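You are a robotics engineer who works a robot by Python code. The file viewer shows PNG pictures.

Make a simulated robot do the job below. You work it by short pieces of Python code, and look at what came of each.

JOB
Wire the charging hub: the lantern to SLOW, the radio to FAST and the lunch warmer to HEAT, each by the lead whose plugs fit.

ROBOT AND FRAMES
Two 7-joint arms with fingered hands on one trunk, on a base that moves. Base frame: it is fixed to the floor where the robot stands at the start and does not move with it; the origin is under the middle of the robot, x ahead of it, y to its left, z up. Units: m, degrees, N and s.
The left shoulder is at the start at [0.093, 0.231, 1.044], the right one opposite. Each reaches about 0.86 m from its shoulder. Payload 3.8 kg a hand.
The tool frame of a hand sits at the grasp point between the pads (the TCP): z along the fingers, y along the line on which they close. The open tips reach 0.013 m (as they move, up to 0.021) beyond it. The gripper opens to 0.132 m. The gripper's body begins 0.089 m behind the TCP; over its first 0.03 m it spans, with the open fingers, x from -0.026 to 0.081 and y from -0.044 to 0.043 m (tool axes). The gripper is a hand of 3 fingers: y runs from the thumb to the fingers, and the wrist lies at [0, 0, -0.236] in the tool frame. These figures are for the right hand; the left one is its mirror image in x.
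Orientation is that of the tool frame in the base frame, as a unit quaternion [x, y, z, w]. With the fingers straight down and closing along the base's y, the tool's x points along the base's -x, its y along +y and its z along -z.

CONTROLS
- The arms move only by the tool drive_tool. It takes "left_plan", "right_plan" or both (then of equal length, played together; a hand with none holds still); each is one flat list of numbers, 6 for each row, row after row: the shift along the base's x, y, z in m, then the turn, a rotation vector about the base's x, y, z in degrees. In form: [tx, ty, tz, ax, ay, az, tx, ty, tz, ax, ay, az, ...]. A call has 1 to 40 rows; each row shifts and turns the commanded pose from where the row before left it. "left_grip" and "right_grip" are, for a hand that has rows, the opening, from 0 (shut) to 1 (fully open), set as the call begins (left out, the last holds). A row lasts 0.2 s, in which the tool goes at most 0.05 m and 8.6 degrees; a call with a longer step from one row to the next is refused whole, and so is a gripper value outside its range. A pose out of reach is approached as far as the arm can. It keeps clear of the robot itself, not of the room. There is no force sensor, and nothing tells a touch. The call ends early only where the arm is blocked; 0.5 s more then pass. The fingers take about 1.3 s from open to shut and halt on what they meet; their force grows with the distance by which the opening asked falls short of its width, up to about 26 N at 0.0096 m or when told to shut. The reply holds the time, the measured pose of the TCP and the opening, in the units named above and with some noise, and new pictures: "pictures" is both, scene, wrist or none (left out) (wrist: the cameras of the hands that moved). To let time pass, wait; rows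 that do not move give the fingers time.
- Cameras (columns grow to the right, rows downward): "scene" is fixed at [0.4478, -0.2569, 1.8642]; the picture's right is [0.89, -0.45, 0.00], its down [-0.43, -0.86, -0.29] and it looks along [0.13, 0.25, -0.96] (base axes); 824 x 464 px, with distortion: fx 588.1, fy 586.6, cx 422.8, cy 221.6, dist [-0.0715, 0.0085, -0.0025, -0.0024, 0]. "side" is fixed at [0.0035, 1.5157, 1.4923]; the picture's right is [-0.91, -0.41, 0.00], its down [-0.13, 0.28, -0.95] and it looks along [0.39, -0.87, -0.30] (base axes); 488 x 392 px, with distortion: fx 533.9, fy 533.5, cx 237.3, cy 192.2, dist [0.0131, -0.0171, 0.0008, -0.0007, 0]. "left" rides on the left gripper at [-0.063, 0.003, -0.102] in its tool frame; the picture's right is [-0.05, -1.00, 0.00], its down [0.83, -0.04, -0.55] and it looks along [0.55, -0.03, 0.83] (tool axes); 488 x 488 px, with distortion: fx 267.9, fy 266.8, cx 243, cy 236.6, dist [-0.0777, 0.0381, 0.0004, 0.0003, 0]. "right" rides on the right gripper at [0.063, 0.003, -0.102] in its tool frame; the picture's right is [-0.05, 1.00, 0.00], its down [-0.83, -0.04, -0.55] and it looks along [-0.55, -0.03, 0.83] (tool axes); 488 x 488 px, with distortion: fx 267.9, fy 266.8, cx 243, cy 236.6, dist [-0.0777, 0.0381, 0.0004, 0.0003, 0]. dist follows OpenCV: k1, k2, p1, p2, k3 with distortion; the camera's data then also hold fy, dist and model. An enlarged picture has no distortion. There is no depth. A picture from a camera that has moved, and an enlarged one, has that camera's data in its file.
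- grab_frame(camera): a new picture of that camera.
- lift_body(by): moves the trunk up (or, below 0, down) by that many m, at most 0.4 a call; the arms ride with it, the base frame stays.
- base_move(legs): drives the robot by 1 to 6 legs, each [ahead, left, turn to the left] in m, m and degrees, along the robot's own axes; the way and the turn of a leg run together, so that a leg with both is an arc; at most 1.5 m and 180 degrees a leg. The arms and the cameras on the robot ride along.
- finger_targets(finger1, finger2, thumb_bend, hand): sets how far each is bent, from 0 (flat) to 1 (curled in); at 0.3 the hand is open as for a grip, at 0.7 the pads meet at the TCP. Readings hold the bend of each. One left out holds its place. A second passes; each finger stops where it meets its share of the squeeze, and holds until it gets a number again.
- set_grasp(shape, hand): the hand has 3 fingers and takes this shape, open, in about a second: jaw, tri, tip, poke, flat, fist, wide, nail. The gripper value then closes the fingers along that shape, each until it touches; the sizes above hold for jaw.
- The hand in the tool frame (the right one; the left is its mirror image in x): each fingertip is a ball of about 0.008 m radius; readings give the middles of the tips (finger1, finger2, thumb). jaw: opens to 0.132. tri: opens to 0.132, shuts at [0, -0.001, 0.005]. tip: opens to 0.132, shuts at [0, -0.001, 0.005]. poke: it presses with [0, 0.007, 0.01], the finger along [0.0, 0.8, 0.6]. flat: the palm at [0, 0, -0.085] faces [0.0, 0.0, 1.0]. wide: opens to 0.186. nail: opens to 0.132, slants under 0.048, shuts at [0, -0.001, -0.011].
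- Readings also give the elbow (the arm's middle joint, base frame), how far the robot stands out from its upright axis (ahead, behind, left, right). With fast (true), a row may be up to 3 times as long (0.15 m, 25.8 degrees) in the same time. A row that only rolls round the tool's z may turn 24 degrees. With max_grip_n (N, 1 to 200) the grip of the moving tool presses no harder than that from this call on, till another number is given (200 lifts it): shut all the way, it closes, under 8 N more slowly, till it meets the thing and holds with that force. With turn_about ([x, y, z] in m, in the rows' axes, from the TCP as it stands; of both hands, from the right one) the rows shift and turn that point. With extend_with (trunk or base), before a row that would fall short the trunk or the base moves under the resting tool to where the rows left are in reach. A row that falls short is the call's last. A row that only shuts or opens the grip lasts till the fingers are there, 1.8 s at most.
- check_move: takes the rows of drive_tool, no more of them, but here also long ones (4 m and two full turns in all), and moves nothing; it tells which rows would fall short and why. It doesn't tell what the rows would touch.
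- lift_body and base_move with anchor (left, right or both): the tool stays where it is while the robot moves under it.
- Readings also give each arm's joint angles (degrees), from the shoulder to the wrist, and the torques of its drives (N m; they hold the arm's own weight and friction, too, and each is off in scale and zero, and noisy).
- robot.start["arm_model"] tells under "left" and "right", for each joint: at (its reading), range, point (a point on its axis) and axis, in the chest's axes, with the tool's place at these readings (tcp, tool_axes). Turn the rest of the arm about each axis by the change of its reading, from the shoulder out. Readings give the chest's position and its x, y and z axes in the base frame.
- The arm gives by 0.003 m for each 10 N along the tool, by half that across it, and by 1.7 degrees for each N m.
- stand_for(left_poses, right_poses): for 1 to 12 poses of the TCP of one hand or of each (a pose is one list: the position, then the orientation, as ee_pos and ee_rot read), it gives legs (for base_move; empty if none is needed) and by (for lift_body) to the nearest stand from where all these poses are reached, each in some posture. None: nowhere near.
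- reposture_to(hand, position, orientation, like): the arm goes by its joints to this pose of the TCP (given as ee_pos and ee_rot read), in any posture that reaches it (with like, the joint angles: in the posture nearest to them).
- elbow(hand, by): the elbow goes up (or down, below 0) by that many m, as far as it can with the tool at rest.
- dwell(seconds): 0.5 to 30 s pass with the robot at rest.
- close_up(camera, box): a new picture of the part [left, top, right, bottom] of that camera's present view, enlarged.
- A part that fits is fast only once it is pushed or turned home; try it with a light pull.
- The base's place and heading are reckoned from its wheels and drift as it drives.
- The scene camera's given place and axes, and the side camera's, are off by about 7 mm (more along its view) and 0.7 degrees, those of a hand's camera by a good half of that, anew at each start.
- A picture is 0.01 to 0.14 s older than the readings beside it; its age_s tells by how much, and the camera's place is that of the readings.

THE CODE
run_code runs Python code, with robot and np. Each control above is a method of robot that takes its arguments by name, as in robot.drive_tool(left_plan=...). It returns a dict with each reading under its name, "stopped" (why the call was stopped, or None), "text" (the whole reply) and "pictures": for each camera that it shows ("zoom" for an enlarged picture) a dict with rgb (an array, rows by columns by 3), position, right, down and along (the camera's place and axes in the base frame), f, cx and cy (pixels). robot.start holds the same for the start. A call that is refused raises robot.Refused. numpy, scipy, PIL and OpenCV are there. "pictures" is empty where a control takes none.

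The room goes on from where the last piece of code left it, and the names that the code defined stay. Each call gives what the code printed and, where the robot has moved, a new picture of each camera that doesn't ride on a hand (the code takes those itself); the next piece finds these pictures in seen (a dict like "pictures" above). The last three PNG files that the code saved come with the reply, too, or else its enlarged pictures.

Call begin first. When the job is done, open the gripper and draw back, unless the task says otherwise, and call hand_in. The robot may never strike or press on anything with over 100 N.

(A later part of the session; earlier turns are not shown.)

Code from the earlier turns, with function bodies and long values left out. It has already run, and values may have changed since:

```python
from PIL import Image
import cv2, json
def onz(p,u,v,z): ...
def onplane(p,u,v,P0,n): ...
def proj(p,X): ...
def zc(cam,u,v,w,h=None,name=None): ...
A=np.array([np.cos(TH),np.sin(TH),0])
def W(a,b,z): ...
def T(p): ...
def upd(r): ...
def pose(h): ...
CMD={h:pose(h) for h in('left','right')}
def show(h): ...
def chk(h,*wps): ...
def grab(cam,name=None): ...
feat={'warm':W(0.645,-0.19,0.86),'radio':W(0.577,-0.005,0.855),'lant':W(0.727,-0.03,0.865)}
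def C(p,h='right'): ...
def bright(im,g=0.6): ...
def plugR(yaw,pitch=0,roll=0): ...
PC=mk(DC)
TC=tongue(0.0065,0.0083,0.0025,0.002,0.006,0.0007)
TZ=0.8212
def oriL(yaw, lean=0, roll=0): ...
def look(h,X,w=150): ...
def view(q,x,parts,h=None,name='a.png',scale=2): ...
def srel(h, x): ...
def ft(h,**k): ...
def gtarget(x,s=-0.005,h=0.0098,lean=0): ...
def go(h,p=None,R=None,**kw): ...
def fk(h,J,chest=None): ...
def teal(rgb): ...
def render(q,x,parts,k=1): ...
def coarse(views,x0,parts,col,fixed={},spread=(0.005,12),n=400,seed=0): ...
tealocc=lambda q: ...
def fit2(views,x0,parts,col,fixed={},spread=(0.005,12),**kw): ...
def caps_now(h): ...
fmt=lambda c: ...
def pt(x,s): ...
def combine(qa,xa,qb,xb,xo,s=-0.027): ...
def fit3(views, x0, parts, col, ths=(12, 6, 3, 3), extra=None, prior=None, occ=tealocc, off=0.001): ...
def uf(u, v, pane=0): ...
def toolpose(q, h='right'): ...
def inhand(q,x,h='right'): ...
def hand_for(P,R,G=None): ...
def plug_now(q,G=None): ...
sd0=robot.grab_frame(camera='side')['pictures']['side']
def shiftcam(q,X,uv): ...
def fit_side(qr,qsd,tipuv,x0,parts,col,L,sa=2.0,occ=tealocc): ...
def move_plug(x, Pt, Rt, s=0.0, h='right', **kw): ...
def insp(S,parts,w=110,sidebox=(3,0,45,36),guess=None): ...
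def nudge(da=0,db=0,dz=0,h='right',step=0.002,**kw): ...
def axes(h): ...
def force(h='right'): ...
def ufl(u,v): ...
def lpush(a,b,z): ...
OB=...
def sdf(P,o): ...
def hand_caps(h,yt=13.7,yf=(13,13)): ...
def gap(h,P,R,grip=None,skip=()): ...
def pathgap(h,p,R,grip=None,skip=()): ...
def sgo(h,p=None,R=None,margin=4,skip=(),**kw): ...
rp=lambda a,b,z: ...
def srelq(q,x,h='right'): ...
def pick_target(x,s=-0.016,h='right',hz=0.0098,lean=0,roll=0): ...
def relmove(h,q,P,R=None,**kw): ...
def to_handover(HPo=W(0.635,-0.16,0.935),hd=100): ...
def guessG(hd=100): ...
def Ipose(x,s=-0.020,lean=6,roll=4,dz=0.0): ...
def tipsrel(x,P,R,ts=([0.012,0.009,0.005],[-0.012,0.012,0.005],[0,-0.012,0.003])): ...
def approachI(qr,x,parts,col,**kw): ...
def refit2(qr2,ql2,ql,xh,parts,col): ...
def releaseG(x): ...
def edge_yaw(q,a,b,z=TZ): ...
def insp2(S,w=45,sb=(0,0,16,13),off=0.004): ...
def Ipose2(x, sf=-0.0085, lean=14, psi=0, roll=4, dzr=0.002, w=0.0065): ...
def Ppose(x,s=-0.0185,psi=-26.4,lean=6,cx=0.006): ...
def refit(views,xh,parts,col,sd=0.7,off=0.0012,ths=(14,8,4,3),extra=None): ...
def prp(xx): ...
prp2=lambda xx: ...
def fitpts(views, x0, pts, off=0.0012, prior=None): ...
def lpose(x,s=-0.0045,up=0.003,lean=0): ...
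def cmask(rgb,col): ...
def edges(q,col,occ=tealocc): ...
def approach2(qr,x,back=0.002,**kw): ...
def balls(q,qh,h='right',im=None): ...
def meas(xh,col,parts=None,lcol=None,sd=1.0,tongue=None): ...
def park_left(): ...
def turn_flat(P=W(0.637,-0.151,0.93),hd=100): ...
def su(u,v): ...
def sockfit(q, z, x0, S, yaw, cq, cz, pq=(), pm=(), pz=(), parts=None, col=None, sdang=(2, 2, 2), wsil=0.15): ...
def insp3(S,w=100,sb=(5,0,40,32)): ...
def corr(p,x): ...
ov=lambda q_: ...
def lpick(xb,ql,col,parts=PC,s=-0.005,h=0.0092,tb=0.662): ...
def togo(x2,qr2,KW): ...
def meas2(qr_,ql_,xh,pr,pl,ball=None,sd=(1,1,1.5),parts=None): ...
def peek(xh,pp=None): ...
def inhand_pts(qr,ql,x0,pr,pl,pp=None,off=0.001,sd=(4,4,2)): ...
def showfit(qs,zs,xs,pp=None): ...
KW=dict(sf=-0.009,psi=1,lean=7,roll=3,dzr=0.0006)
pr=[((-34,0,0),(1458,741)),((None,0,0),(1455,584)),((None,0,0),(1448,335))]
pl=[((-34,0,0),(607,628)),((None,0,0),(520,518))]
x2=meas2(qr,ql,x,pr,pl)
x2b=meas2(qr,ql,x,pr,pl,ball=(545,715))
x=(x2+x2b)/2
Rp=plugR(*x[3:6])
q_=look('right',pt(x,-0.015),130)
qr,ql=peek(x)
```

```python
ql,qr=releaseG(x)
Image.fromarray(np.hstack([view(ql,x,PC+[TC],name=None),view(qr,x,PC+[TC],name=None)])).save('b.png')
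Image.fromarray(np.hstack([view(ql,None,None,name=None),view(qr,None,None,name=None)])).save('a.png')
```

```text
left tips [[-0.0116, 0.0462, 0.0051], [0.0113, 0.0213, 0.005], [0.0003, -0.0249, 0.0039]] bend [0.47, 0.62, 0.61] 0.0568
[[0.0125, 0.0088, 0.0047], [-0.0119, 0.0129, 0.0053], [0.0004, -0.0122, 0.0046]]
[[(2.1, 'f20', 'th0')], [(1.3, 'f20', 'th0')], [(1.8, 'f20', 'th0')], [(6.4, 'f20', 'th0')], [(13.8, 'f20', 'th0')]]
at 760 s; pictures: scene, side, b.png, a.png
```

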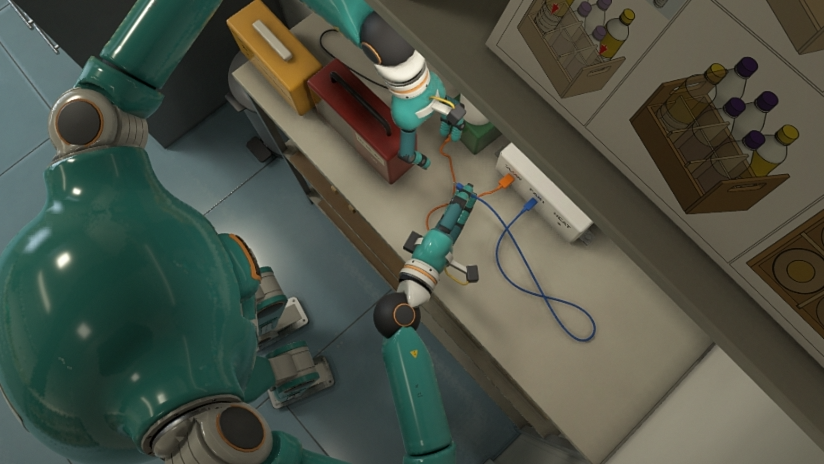

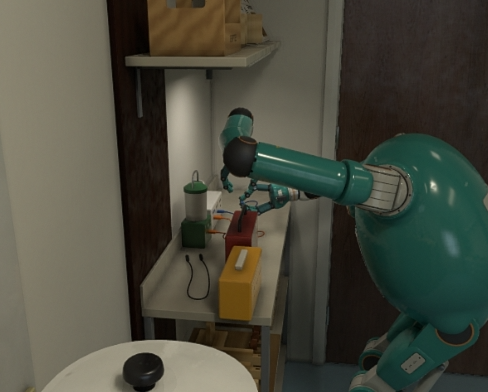

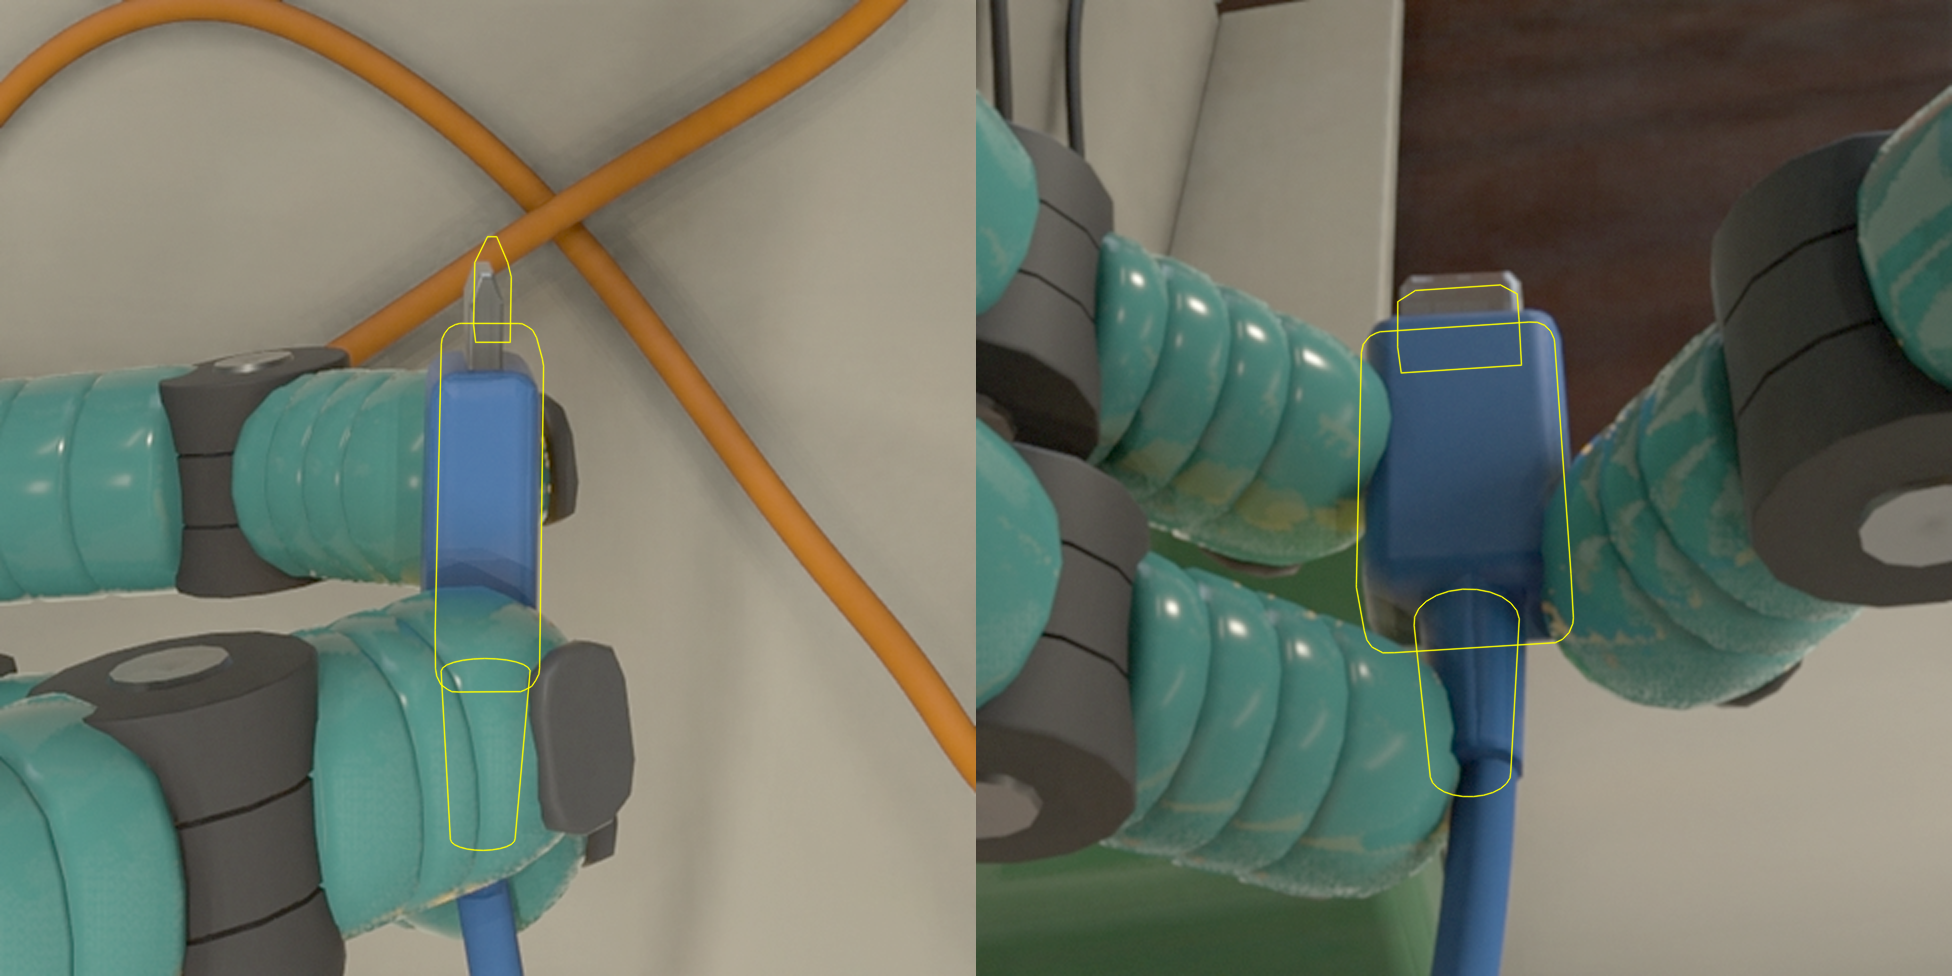

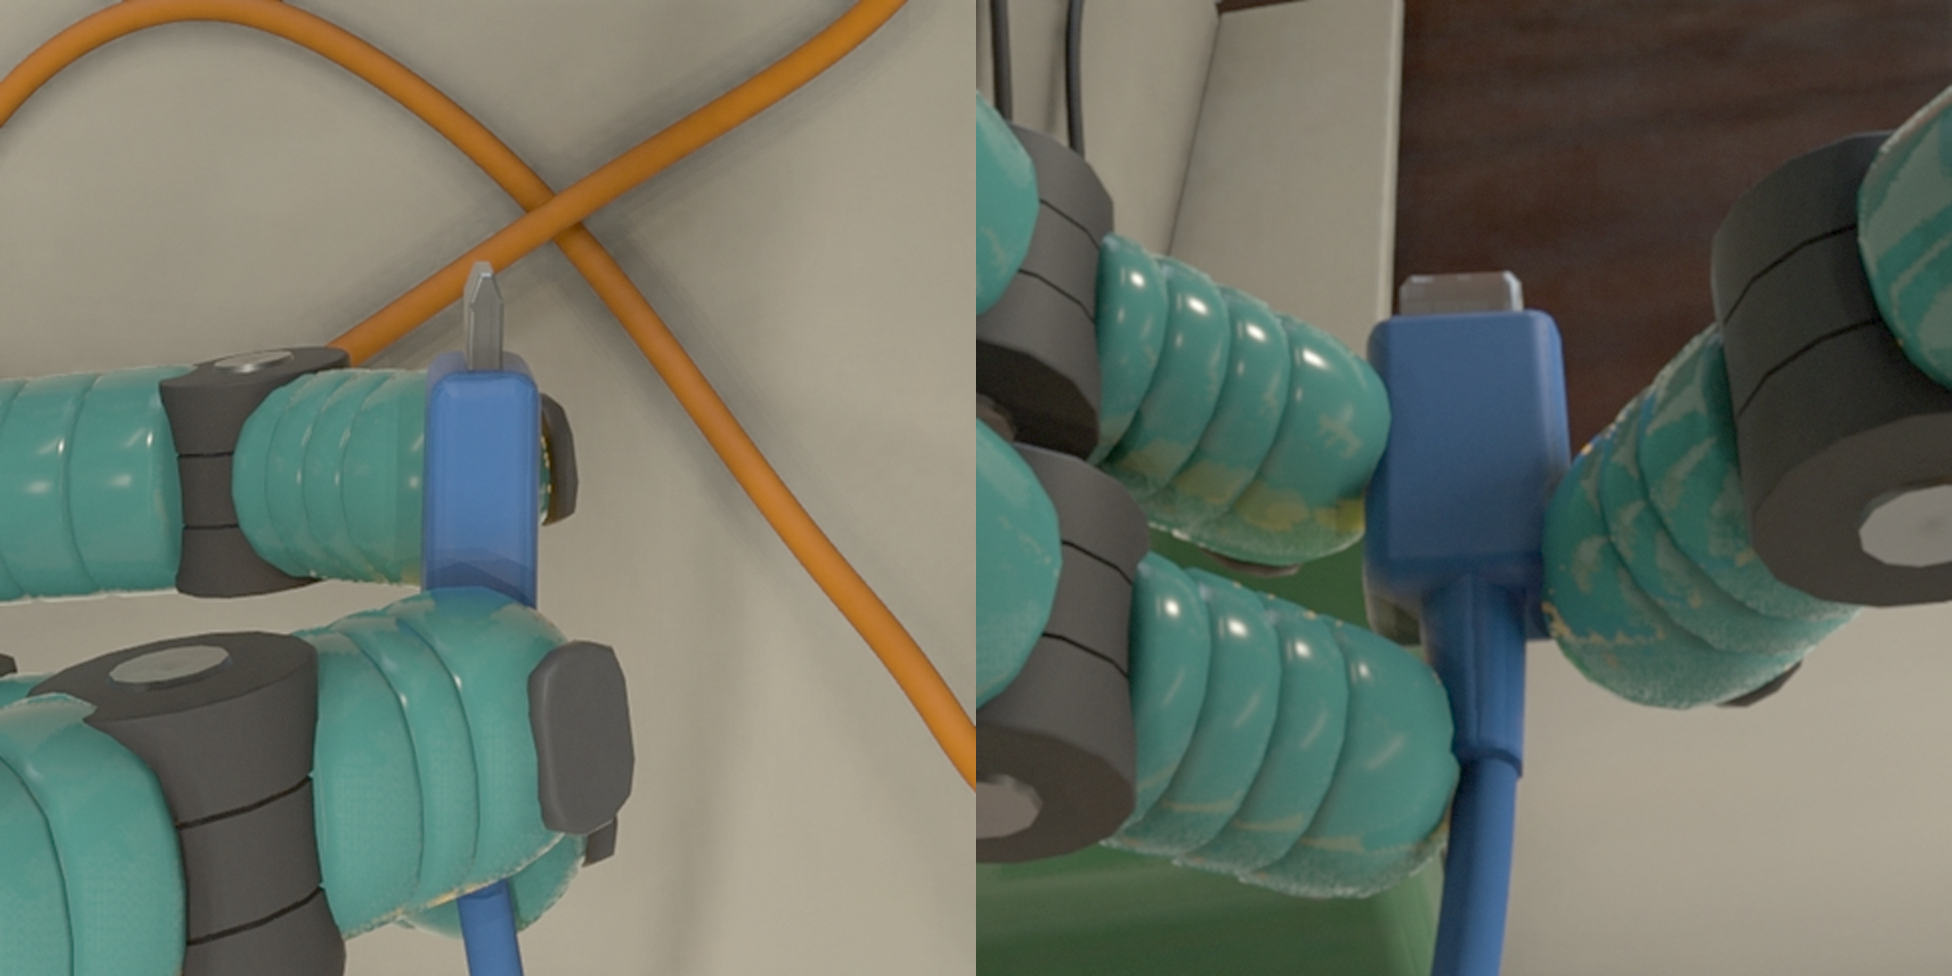

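```python
pr=[((6.5,0,0),(1460,275)),((-0.3,0,-3.4),(1463,314)),((-34,0,0),(1486,771)),((-23,0,0),(1473,608))]
pl=[((6.5,3.2,0),(485,273)),((6.5,-3.2,0),(480,263)),((-0.3,6.3,0),(484,373)),((None,6.5,0),(483,540))]
x,GH=inhand_pts(qr,ql,x,pr,pl)
```

```text
fitpts [  0.6359  -0.1514   0.9274 102.6192   0.3952  95.9805] res [-0.1 -0.8  0.5  1.   0.5  0.7 -0.9 -1.3  0.3  0.6 -0.1  0.5 -0.  -0.8  0.1  0.  -1.4  0.5  0.1  0.1 -0.2  0.4] aux [ -1.4   0.5   0.1 -11.1] sd [0.5 0.8 0.2 0.8 0.4 1.5]
[[-32.6, -9.6, 2.2], [-8.4, -13.8, -0.4], [-20.5, 11.3, 1.2]]
[-20.1232  -1.0192   6.3366] lean 7.299604156622362 psi -0.44766590393049166 roll -1.7908558617872257
at 760 s; pictures: a.png
```

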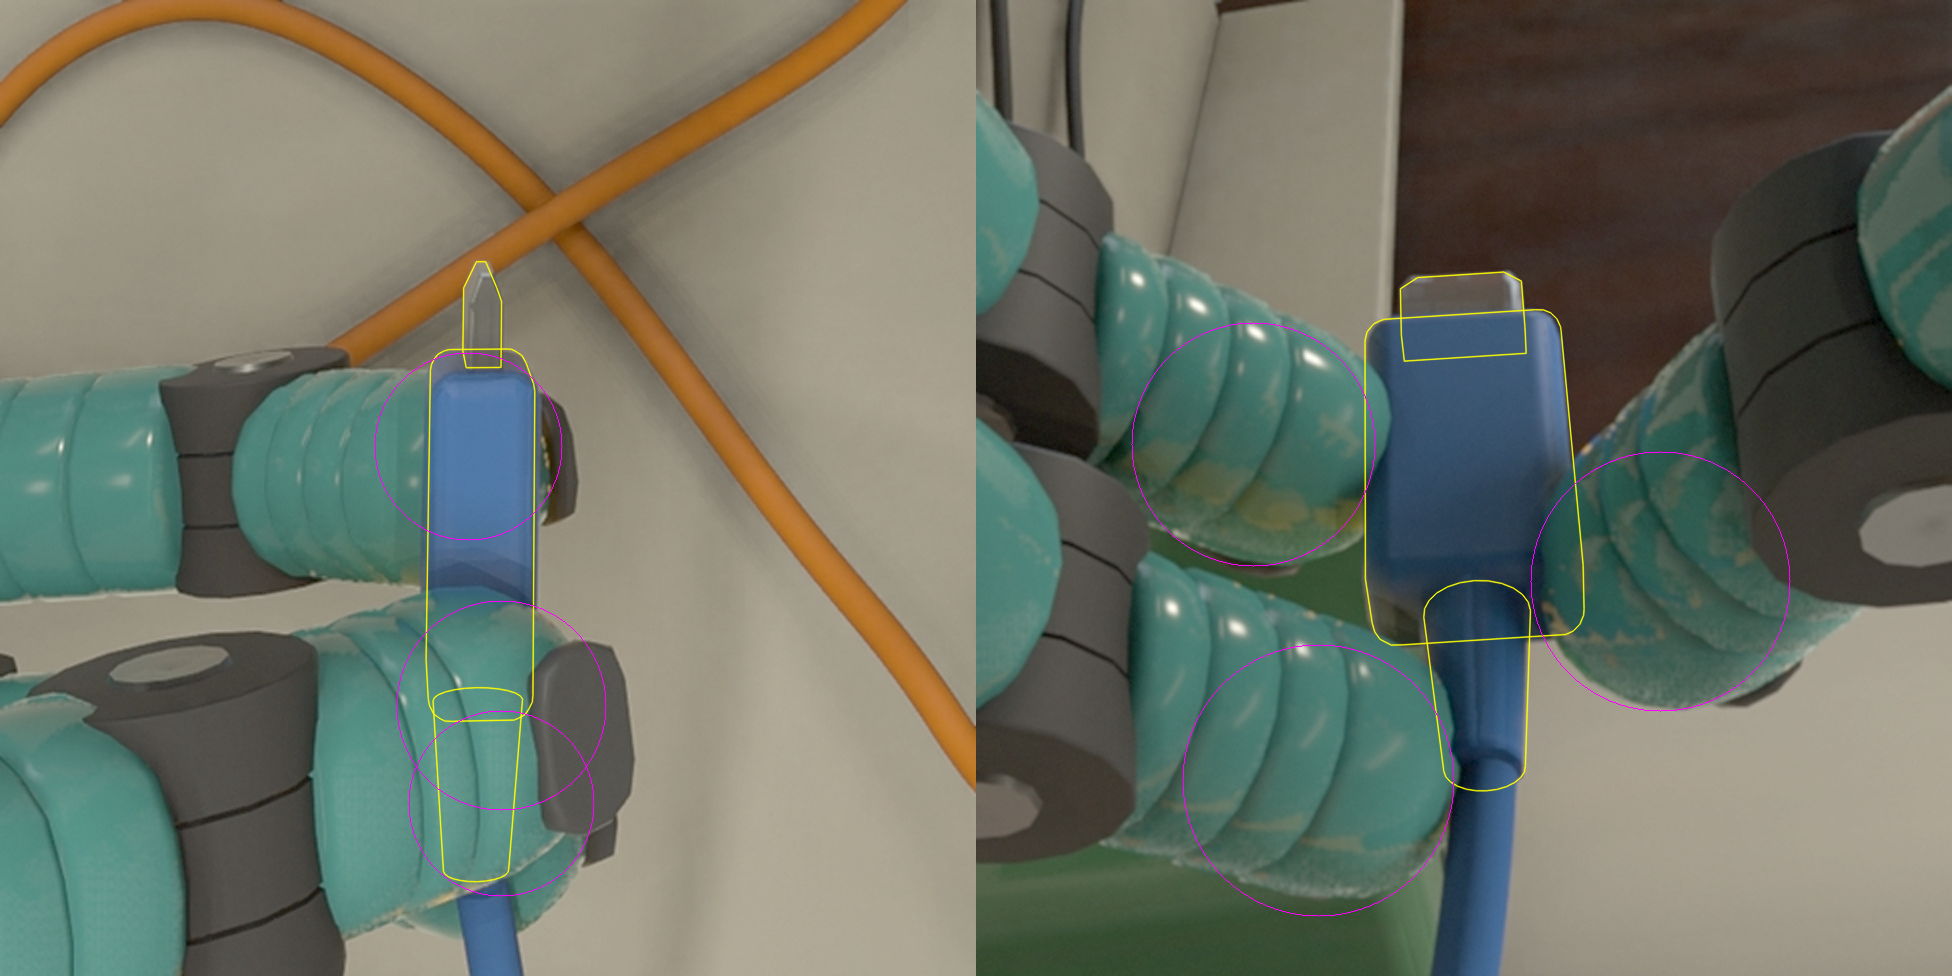

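```python
ex=[(0,np.array(l)/1000,uf(*uv,1)) for l,uv in pr]+[(1,np.array(l)/1000,uf(*uv)) for l,uv in pl[:3]]+[(1,(-0.035,0,0),uf(485,880))]
x_,vv=fit3([qr,ql],x,PC,'blue',extra=ex,ths=(5,3,3))
G=inhand(qr,x_); print(srelq(qr,x_).round(1).tolist(),G[0]*1000,'lean',np.degrees(np.arcsin(G[1][2,0])),'psi',np.degrees(np.arcsin(G[1][1,0])),'roll',np.degrees(np.arcsin(G[1][2,1])))
Image.fromarray(np.hstack([view(vv[1],x_,PC+[TC],name=None),view(qr,x_,PC+[TC],name=None)])).save('a.png')
z=zc('scene',365,120,150,150); Image.fromarray(z['rgb']).save('b.png')
print({k:(T(v).round(4) if np.shape(v)==(3,) else v) for k,v in feat.items()})
```

```text
fit [  0.6359  -0.151    0.9274 103.3211   0.7727  96.5628] n [245, 85] rms 0.99 aux [-1.5  0.9  0.7  0.   0.3] sd [0.37 0.54 0.11 0.3  0.2  1.08]
[[-33.0, -9.5, 1.8], [-8.8, -13.8, -0.5], [-20.8, 11.4, 0.7]] [-20.4346  -1.0511   6.4978] lean 6.553068249526419 psi -0.7273640980158753 roll -1.2417332593160564
{'warm': array([ 0.6389, -0.1884,  0.8623]), 'radio': array([ 0.5734, -0.0126,  0.8614]), 'lant': array([ 0.7231, -0.0374,  0.8612]), 'slow': array([ 0.7419, -0.1899,  0.8611]), 'fast': array([ 0.7419, -0.2501,  0.862 ]), 'heat': array([ 0.7415, -0.3104,  0.8628])}
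at 760 s; pictures: a.png, b.png
```

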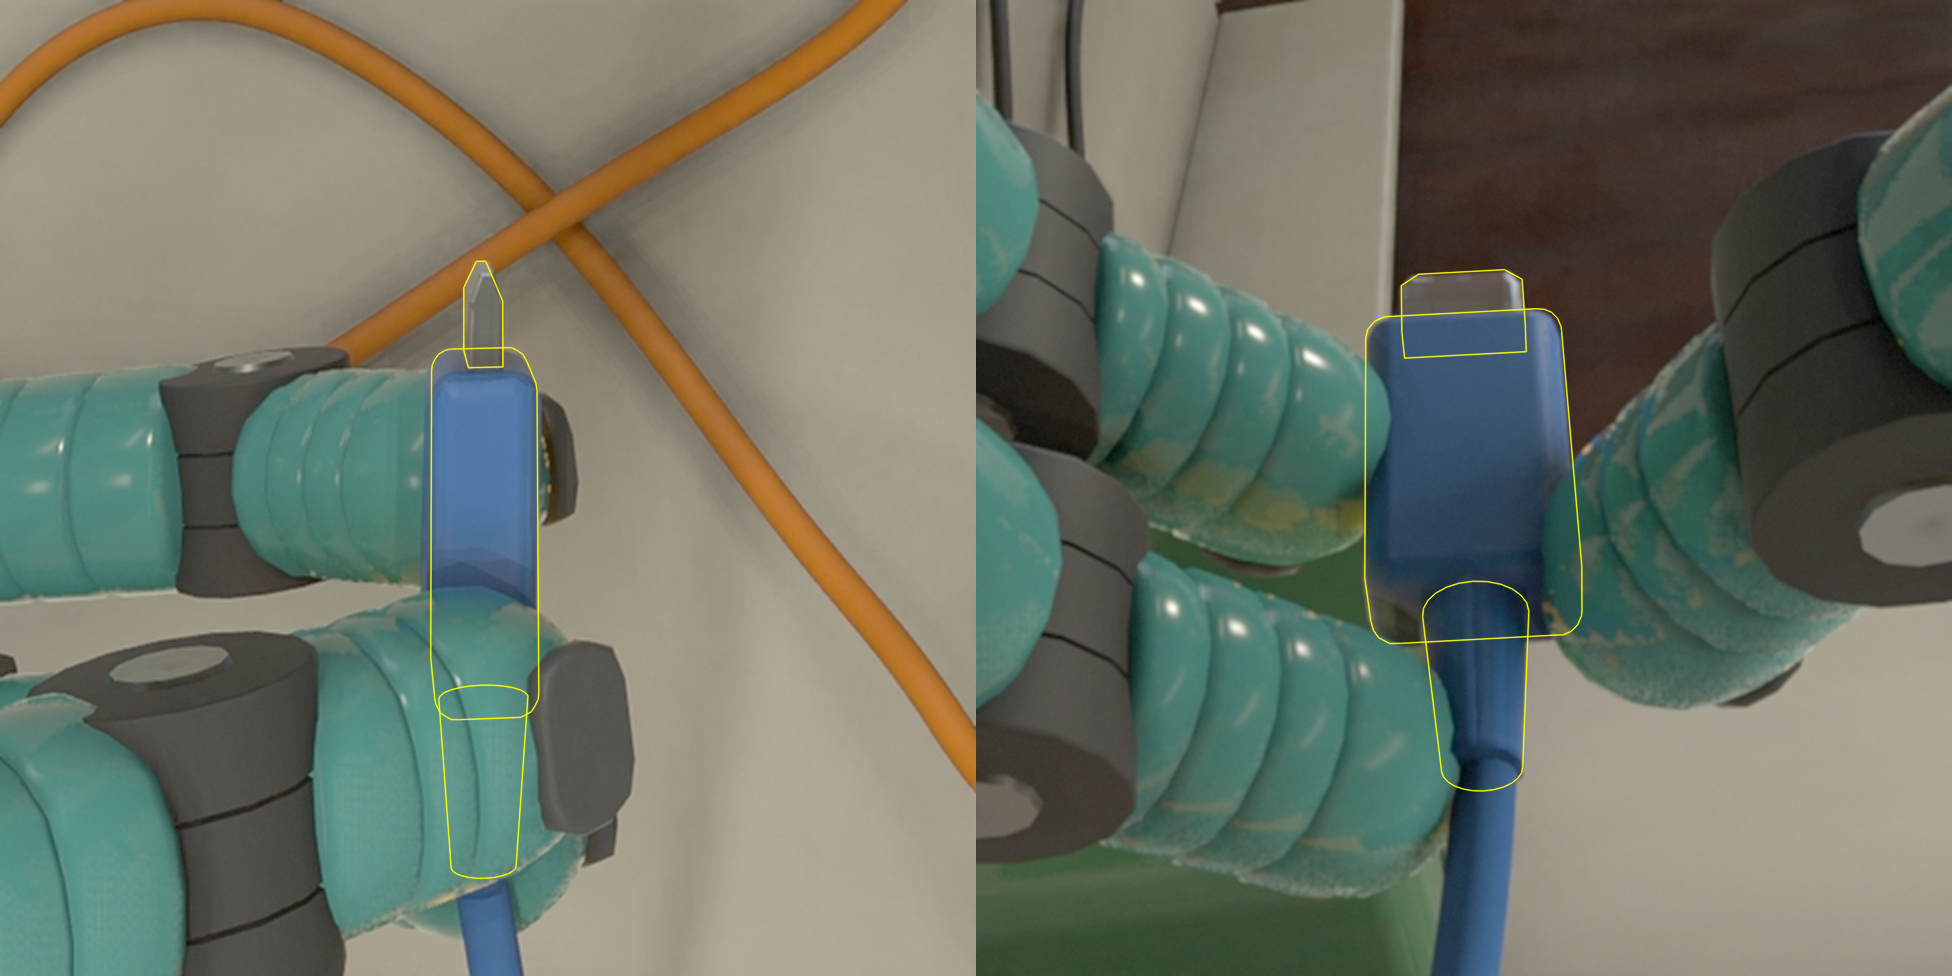

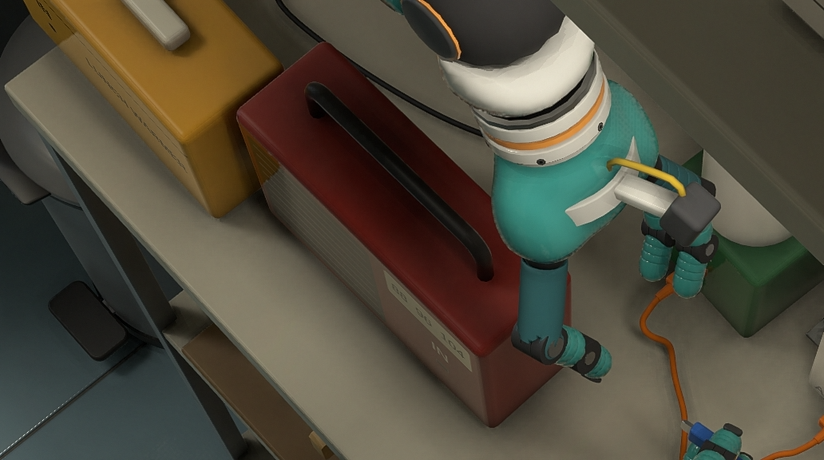

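```python
x=(x+x_*2)/3; GH=inhand(qr,x)
park_left()
turn_flat()
for hd_,P_ in [(65,W(0.60,-0.15,0.93)),(30,W(0.56,-0.14,0.92)),(2,W(0.535,-0.11,0.90))]:
    sgo('right',*hand_for(P_,plugR(hd_,0,180)),step=0.012,dstep=5,quiet=True)
show('right')
sgo('left',W(0.50,0.17,1.06),oriL(120),step=0.03,quiet=True)
upd(robot.dwell(seconds=0.5))
z=zc('scene',365,120,150,150); Image.fromarray(z['rgb']).save('b.png')
q=C(grab('right'),'right'); view(q,None,None,name='a.png')
```

```text
right T [ 0.5181 -0.1122  0.9038] err mm [ 4.1 -2.2 -0.2] rot err [-0.4  0.3  0.3] open 0.0069 J [102.7, 40.9, -60.9, 117.8, 84.1, -98.6, -10.5] elbow [ 0.428 -0.403  1.083] stopped None
at 775 s; pictures: scene, side, b.png, a.png
```

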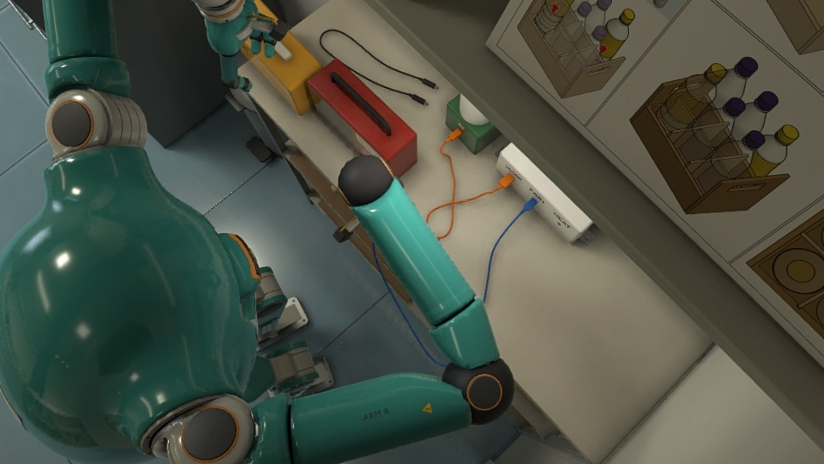

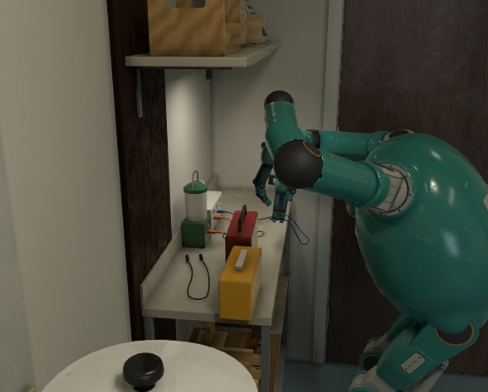

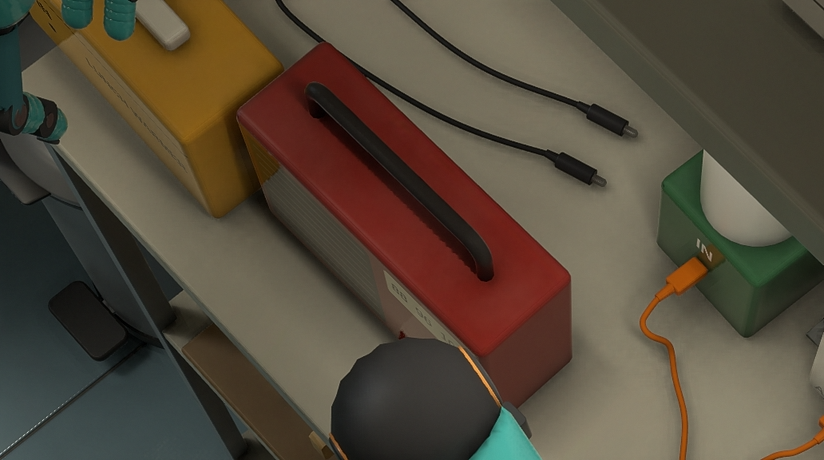

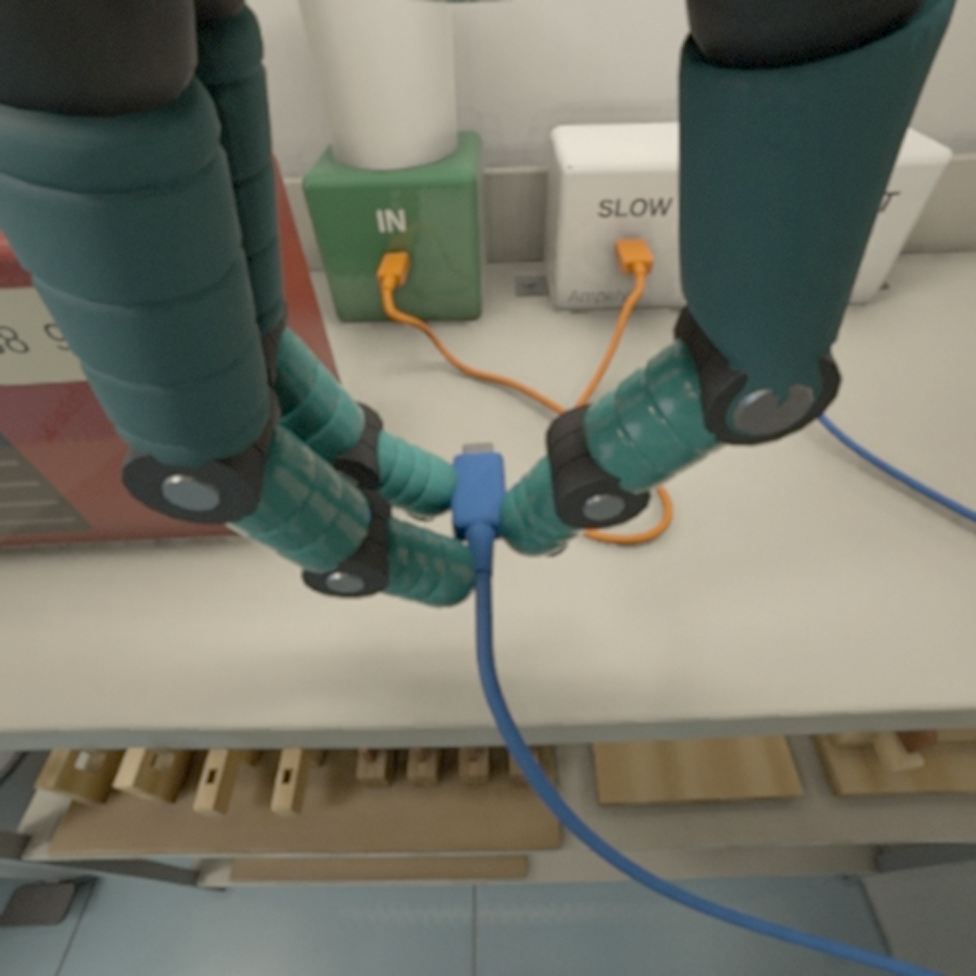

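```python
cs=np.array([T(onz(z,u,v,0.937)) for u,v in [(234,115),(483,360),(574,275),(326,38)]]); print(cs.round(4))
print(np.degrees(np.arctan2(-(cs[0,0]-cs[1,0]),cs[0,1]-cs[1,1])),np.degrees(np.arctan2(-(cs[3,0]-cs[2,0]),cs[3,1]-cs[2,1])))
S=feat['radio']
sgo('right',*hand_for(W(0.535,-0.04,0.875),plugR(2,0,180)),step=0.012,quiet=True)
sgo('right',*hand_for(W(0.54,-0.0126,0.8614),plugR(2,0,180)),step=0.008)
upd(robot.dwell(seconds=0.5))
q=C(grab('right'),'right'); view(q,None,None,name='b.png')
q1,z1=insp3(S,w=140,sb=(5,0,40,32)); print(plug_now(q1))
```

```text
[[ 0.5691  0.1722  0.937 ]
 [ 0.5766 -0.0409  0.937 ]
 [ 0.649  -0.0361  0.937 ]
 [ 0.6416  0.1759  0.937 ]]
2.0293293969108714 2.006246571894107
right T [ 0.5207 -0.0137  0.8654] err mm [ 1.7 -1.1 -0. ] rot err [-0.4  0.3  0.4] open 0.0069 J [104.6, 23.6, -67.1, 106.8, 77.3, -96.5, -4.8] elbow [ 0.46  -0.314  1.061] stopped None
[ 1.3 -0.5]
[  0.5424  -0.0117   0.8608   2.4829  -0.2198 179.6126]
at 783 s; pictures: scene, side, b.png, a.png
```

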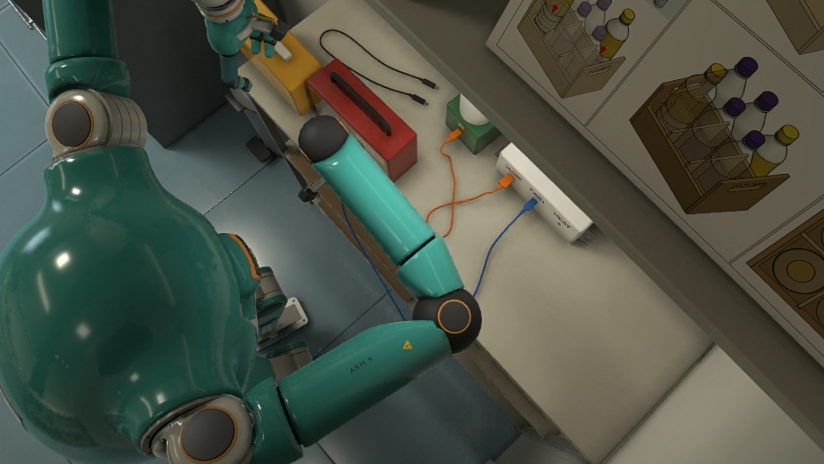

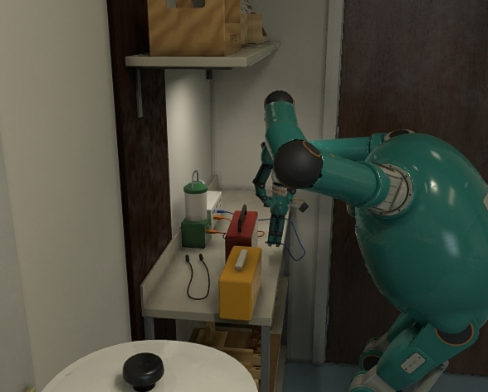

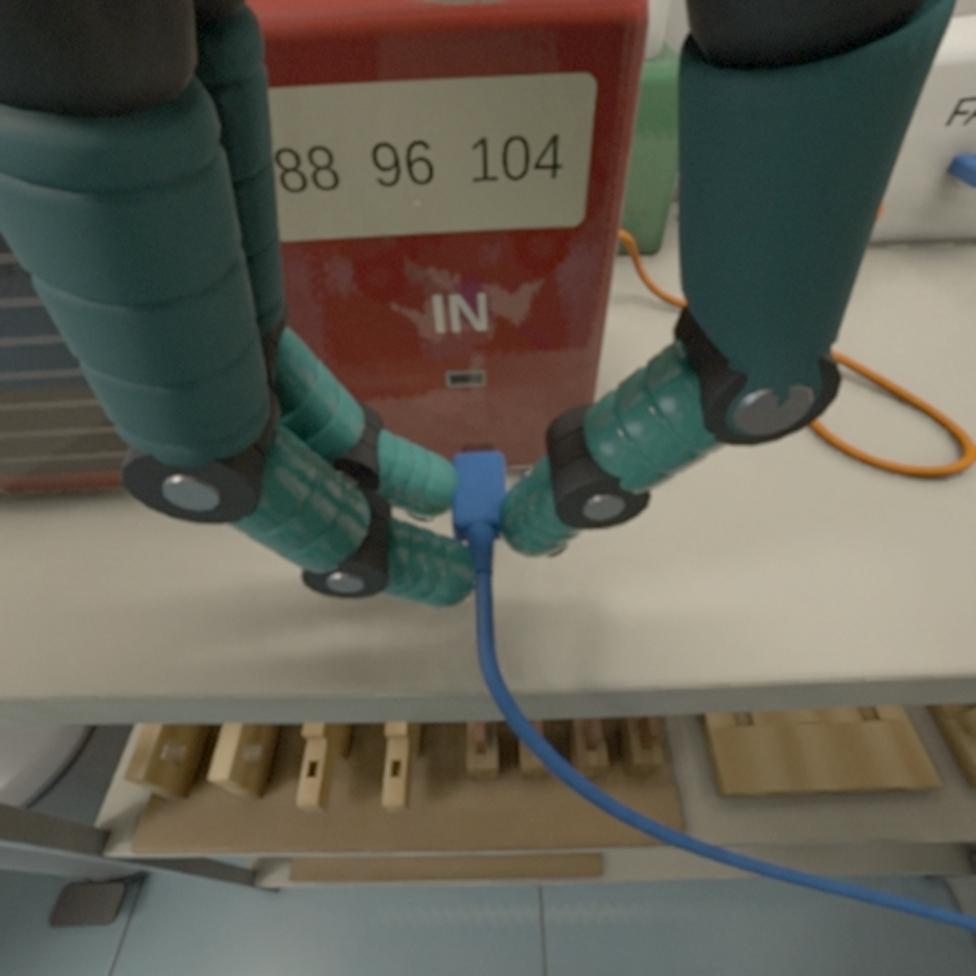

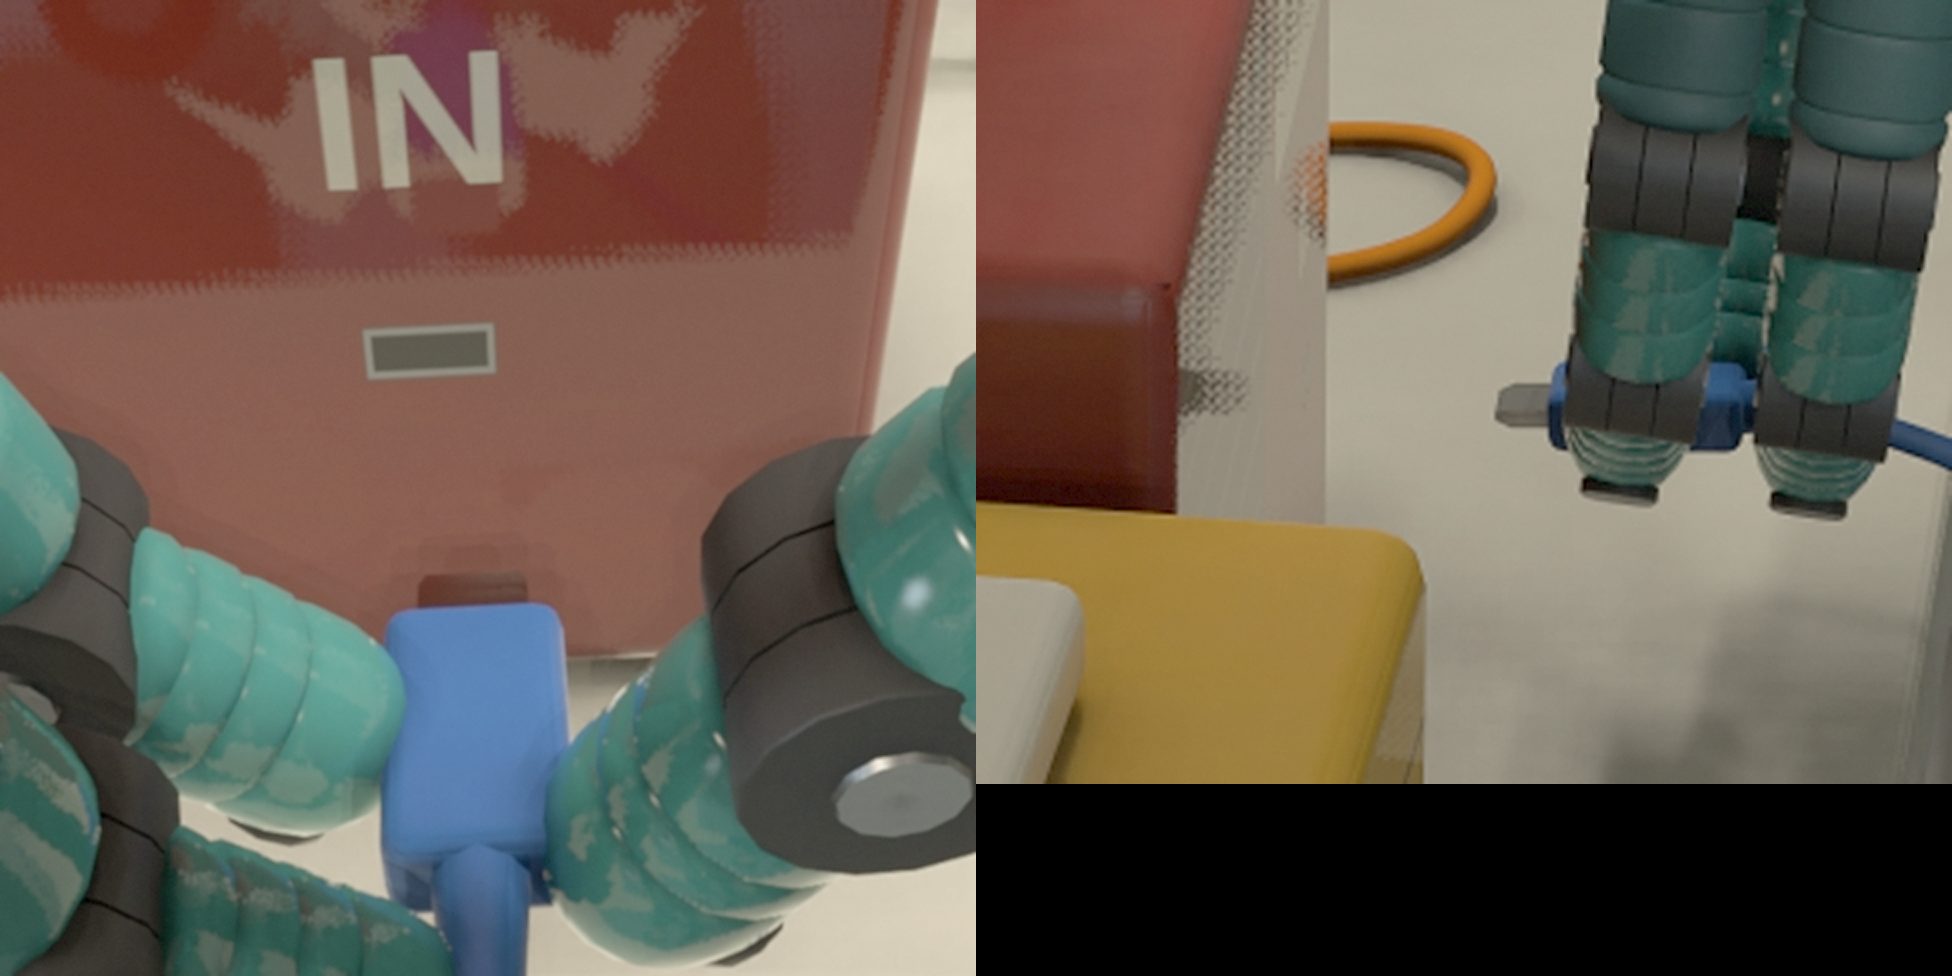

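```python
pts=[T(onz(q1,*uf(u,v),zz)) for (u,v),zz in [((430,351),0.8614)]]; print(pts)
S=W(*pts[0]); n=plugR(2)[:,0]
cr=[T(onplane(q1,*uf(u,v),S,n)) for u,v in [(363,329),(494,323),(496,373),(367,380)]]; print(np.round(cr,4))
print('bottom edge',T(onz(q1,*uf(600,657),TZ+0.001)))
OB['radio']=((0.6095,0.068),2,(0.0365,0.107),(TZ,0.939)); OB['rhandle']=((0.6095,0.068),2,(0.008,0.085),(0.939,0.985))
RB=oriL(184,8); PB=W(0.675,0.008,0.885)
c=chk('left',(W(0.60,0.06,1.06),oriL(150)),(W(0.68,0.02,1.05),RB),(PB,RB))
for g_ in (0.0,): print(gap('left',PB,RB,g_), gap('left',PB-A*0.006,RB,g_))
```

```text
[array([ 0.5749, -0.0079,  0.8614])]
[[ 0.5747 -0.0024  0.8639]
 [ 0.5751 -0.0133  0.8639]
 [ 0.5751 -0.0133  0.8588]
 [ 0.5747 -0.0023  0.8587]]
bottom edge [ 0.5764 -0.0226  0.8222]
every row is in reach
left fingertips at the last pose, as now bent (base frame): [[0.649, 0.212, 0.879], [0.627, 0.204, 0.882], [0.659, 0.149, 0.882]]
[(5.8, 'radio', 'f20'), (26.5, 'rhandle', 'back'), (29.5, 'lcap', 'cam'), (33.5, 'lglass', 'cam'), (37.5, 'lhandle', 'cam'), (42.7, 'lant', 'th1'), (46.7, 'plugL', 'th1'), (47.3, 'wall', 'cam'), (49.0, 'table', 'f10'), (107.7, 'splash', 'cam'), (119.8, 'hub', 'thj'), (123.0, 'warm', 'f22'), (148.1, 'plugA', 'thj'), (207.2, 'plugF', 'thj'), (212.3, 'shelf', 'wrist'), (598.5, 'door', 'thj')] [(-0.2, 'radio', 'f20'), (21.2, 'rhandle', 'back'), (30.1, 'lcap', 'cam'), (34.1, 'lglass', 'cam'), (38.0, 'lhandle', 'cam'), (48.5, 'lant', 'th1'), (48.9, 'plugL', 'th1'), (49.0, 'table', 'f10'), (53.3, 'wall', 'cam'), (110.6, 'splash', 'cam'), (120.7, 'warm', 'f22'), (122.5, 'hub', 'thj'), (148.8, 'plugA', 'thj'), (207.8, 'plugF', 'thj'), (212.3, 'shelf', 'wrist'), (598.5, 'door', 'thj')]
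at 783 s; pictures: scene, side
```

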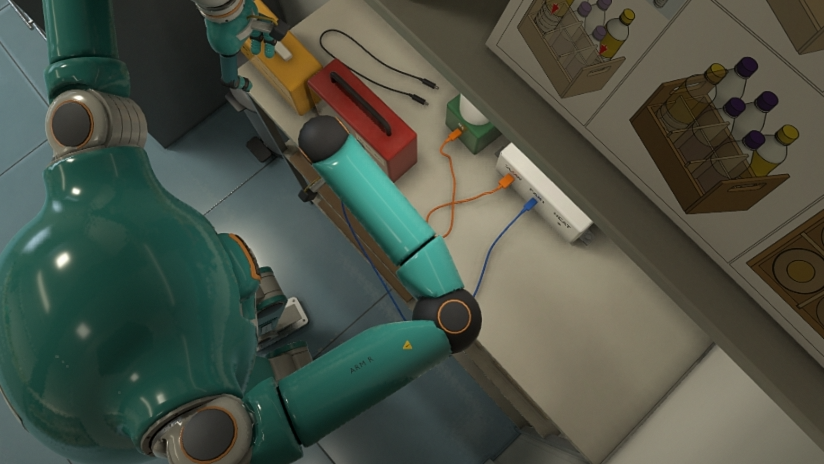

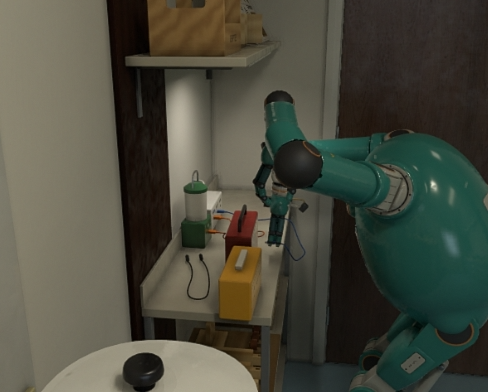

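```python
PB=W(0.678,-0.003,0.885)
sgo('left',W(0.56,0.12,1.07),oriL(135),step=0.025,grip=0.0,quiet=True)
sgo('left',W(0.665,0.03,1.06),oriL(170,4),step=0.02,quiet=True)
sgo('left',W(0.688,0.012,1.0),RB,step=0.015,quiet=True)
sgo('left',W(0.686,0.004,0.92),RB,step=0.012,quiet=True)
sgo('left',PB,RB,step=0.008); upd(robot.dwell(seconds=0.5))
print(gap('left',*pose('left'))[:4], force('left'))
ql=C(grab('left'),'left'); im=view(ql,None,None,name=None)
u,v=proj(sd0,W(0.62,-0.008,0.88)); z=zc('side',u,v,80,64); zz=cv2.resize(bright(z['rgb']),None,fx=2,fy=2,interpolation=cv2.INTER_CUBIC)[:784]
Image.fromarray(np.hstack([im,np.vstack([zz,np.zeros((976-zz.shape[0],zz.shape[1],3),'uint8')])])).save('a.png')
```

```text
left T [ 0.6774 -0.0056  0.8866] err mm [-0.6 -2.6  1.6] rot err [-0.2 -0.   0. ] open 0.0 J [113.7, 56.1, -86.0, 87.2, -72.4, 83.7, -17.0] elbow [0.58  0.264 1.159] stopped None
[(8.1, 'radio', 'f20'), (16.2, 'lcap', 'cam'), (20.2, 'lglass', 'cam'), (24.4, 'lhandle', 'cam')] [-0.9  0. ]
at 792 s; pictures: scene, side, a.png
```

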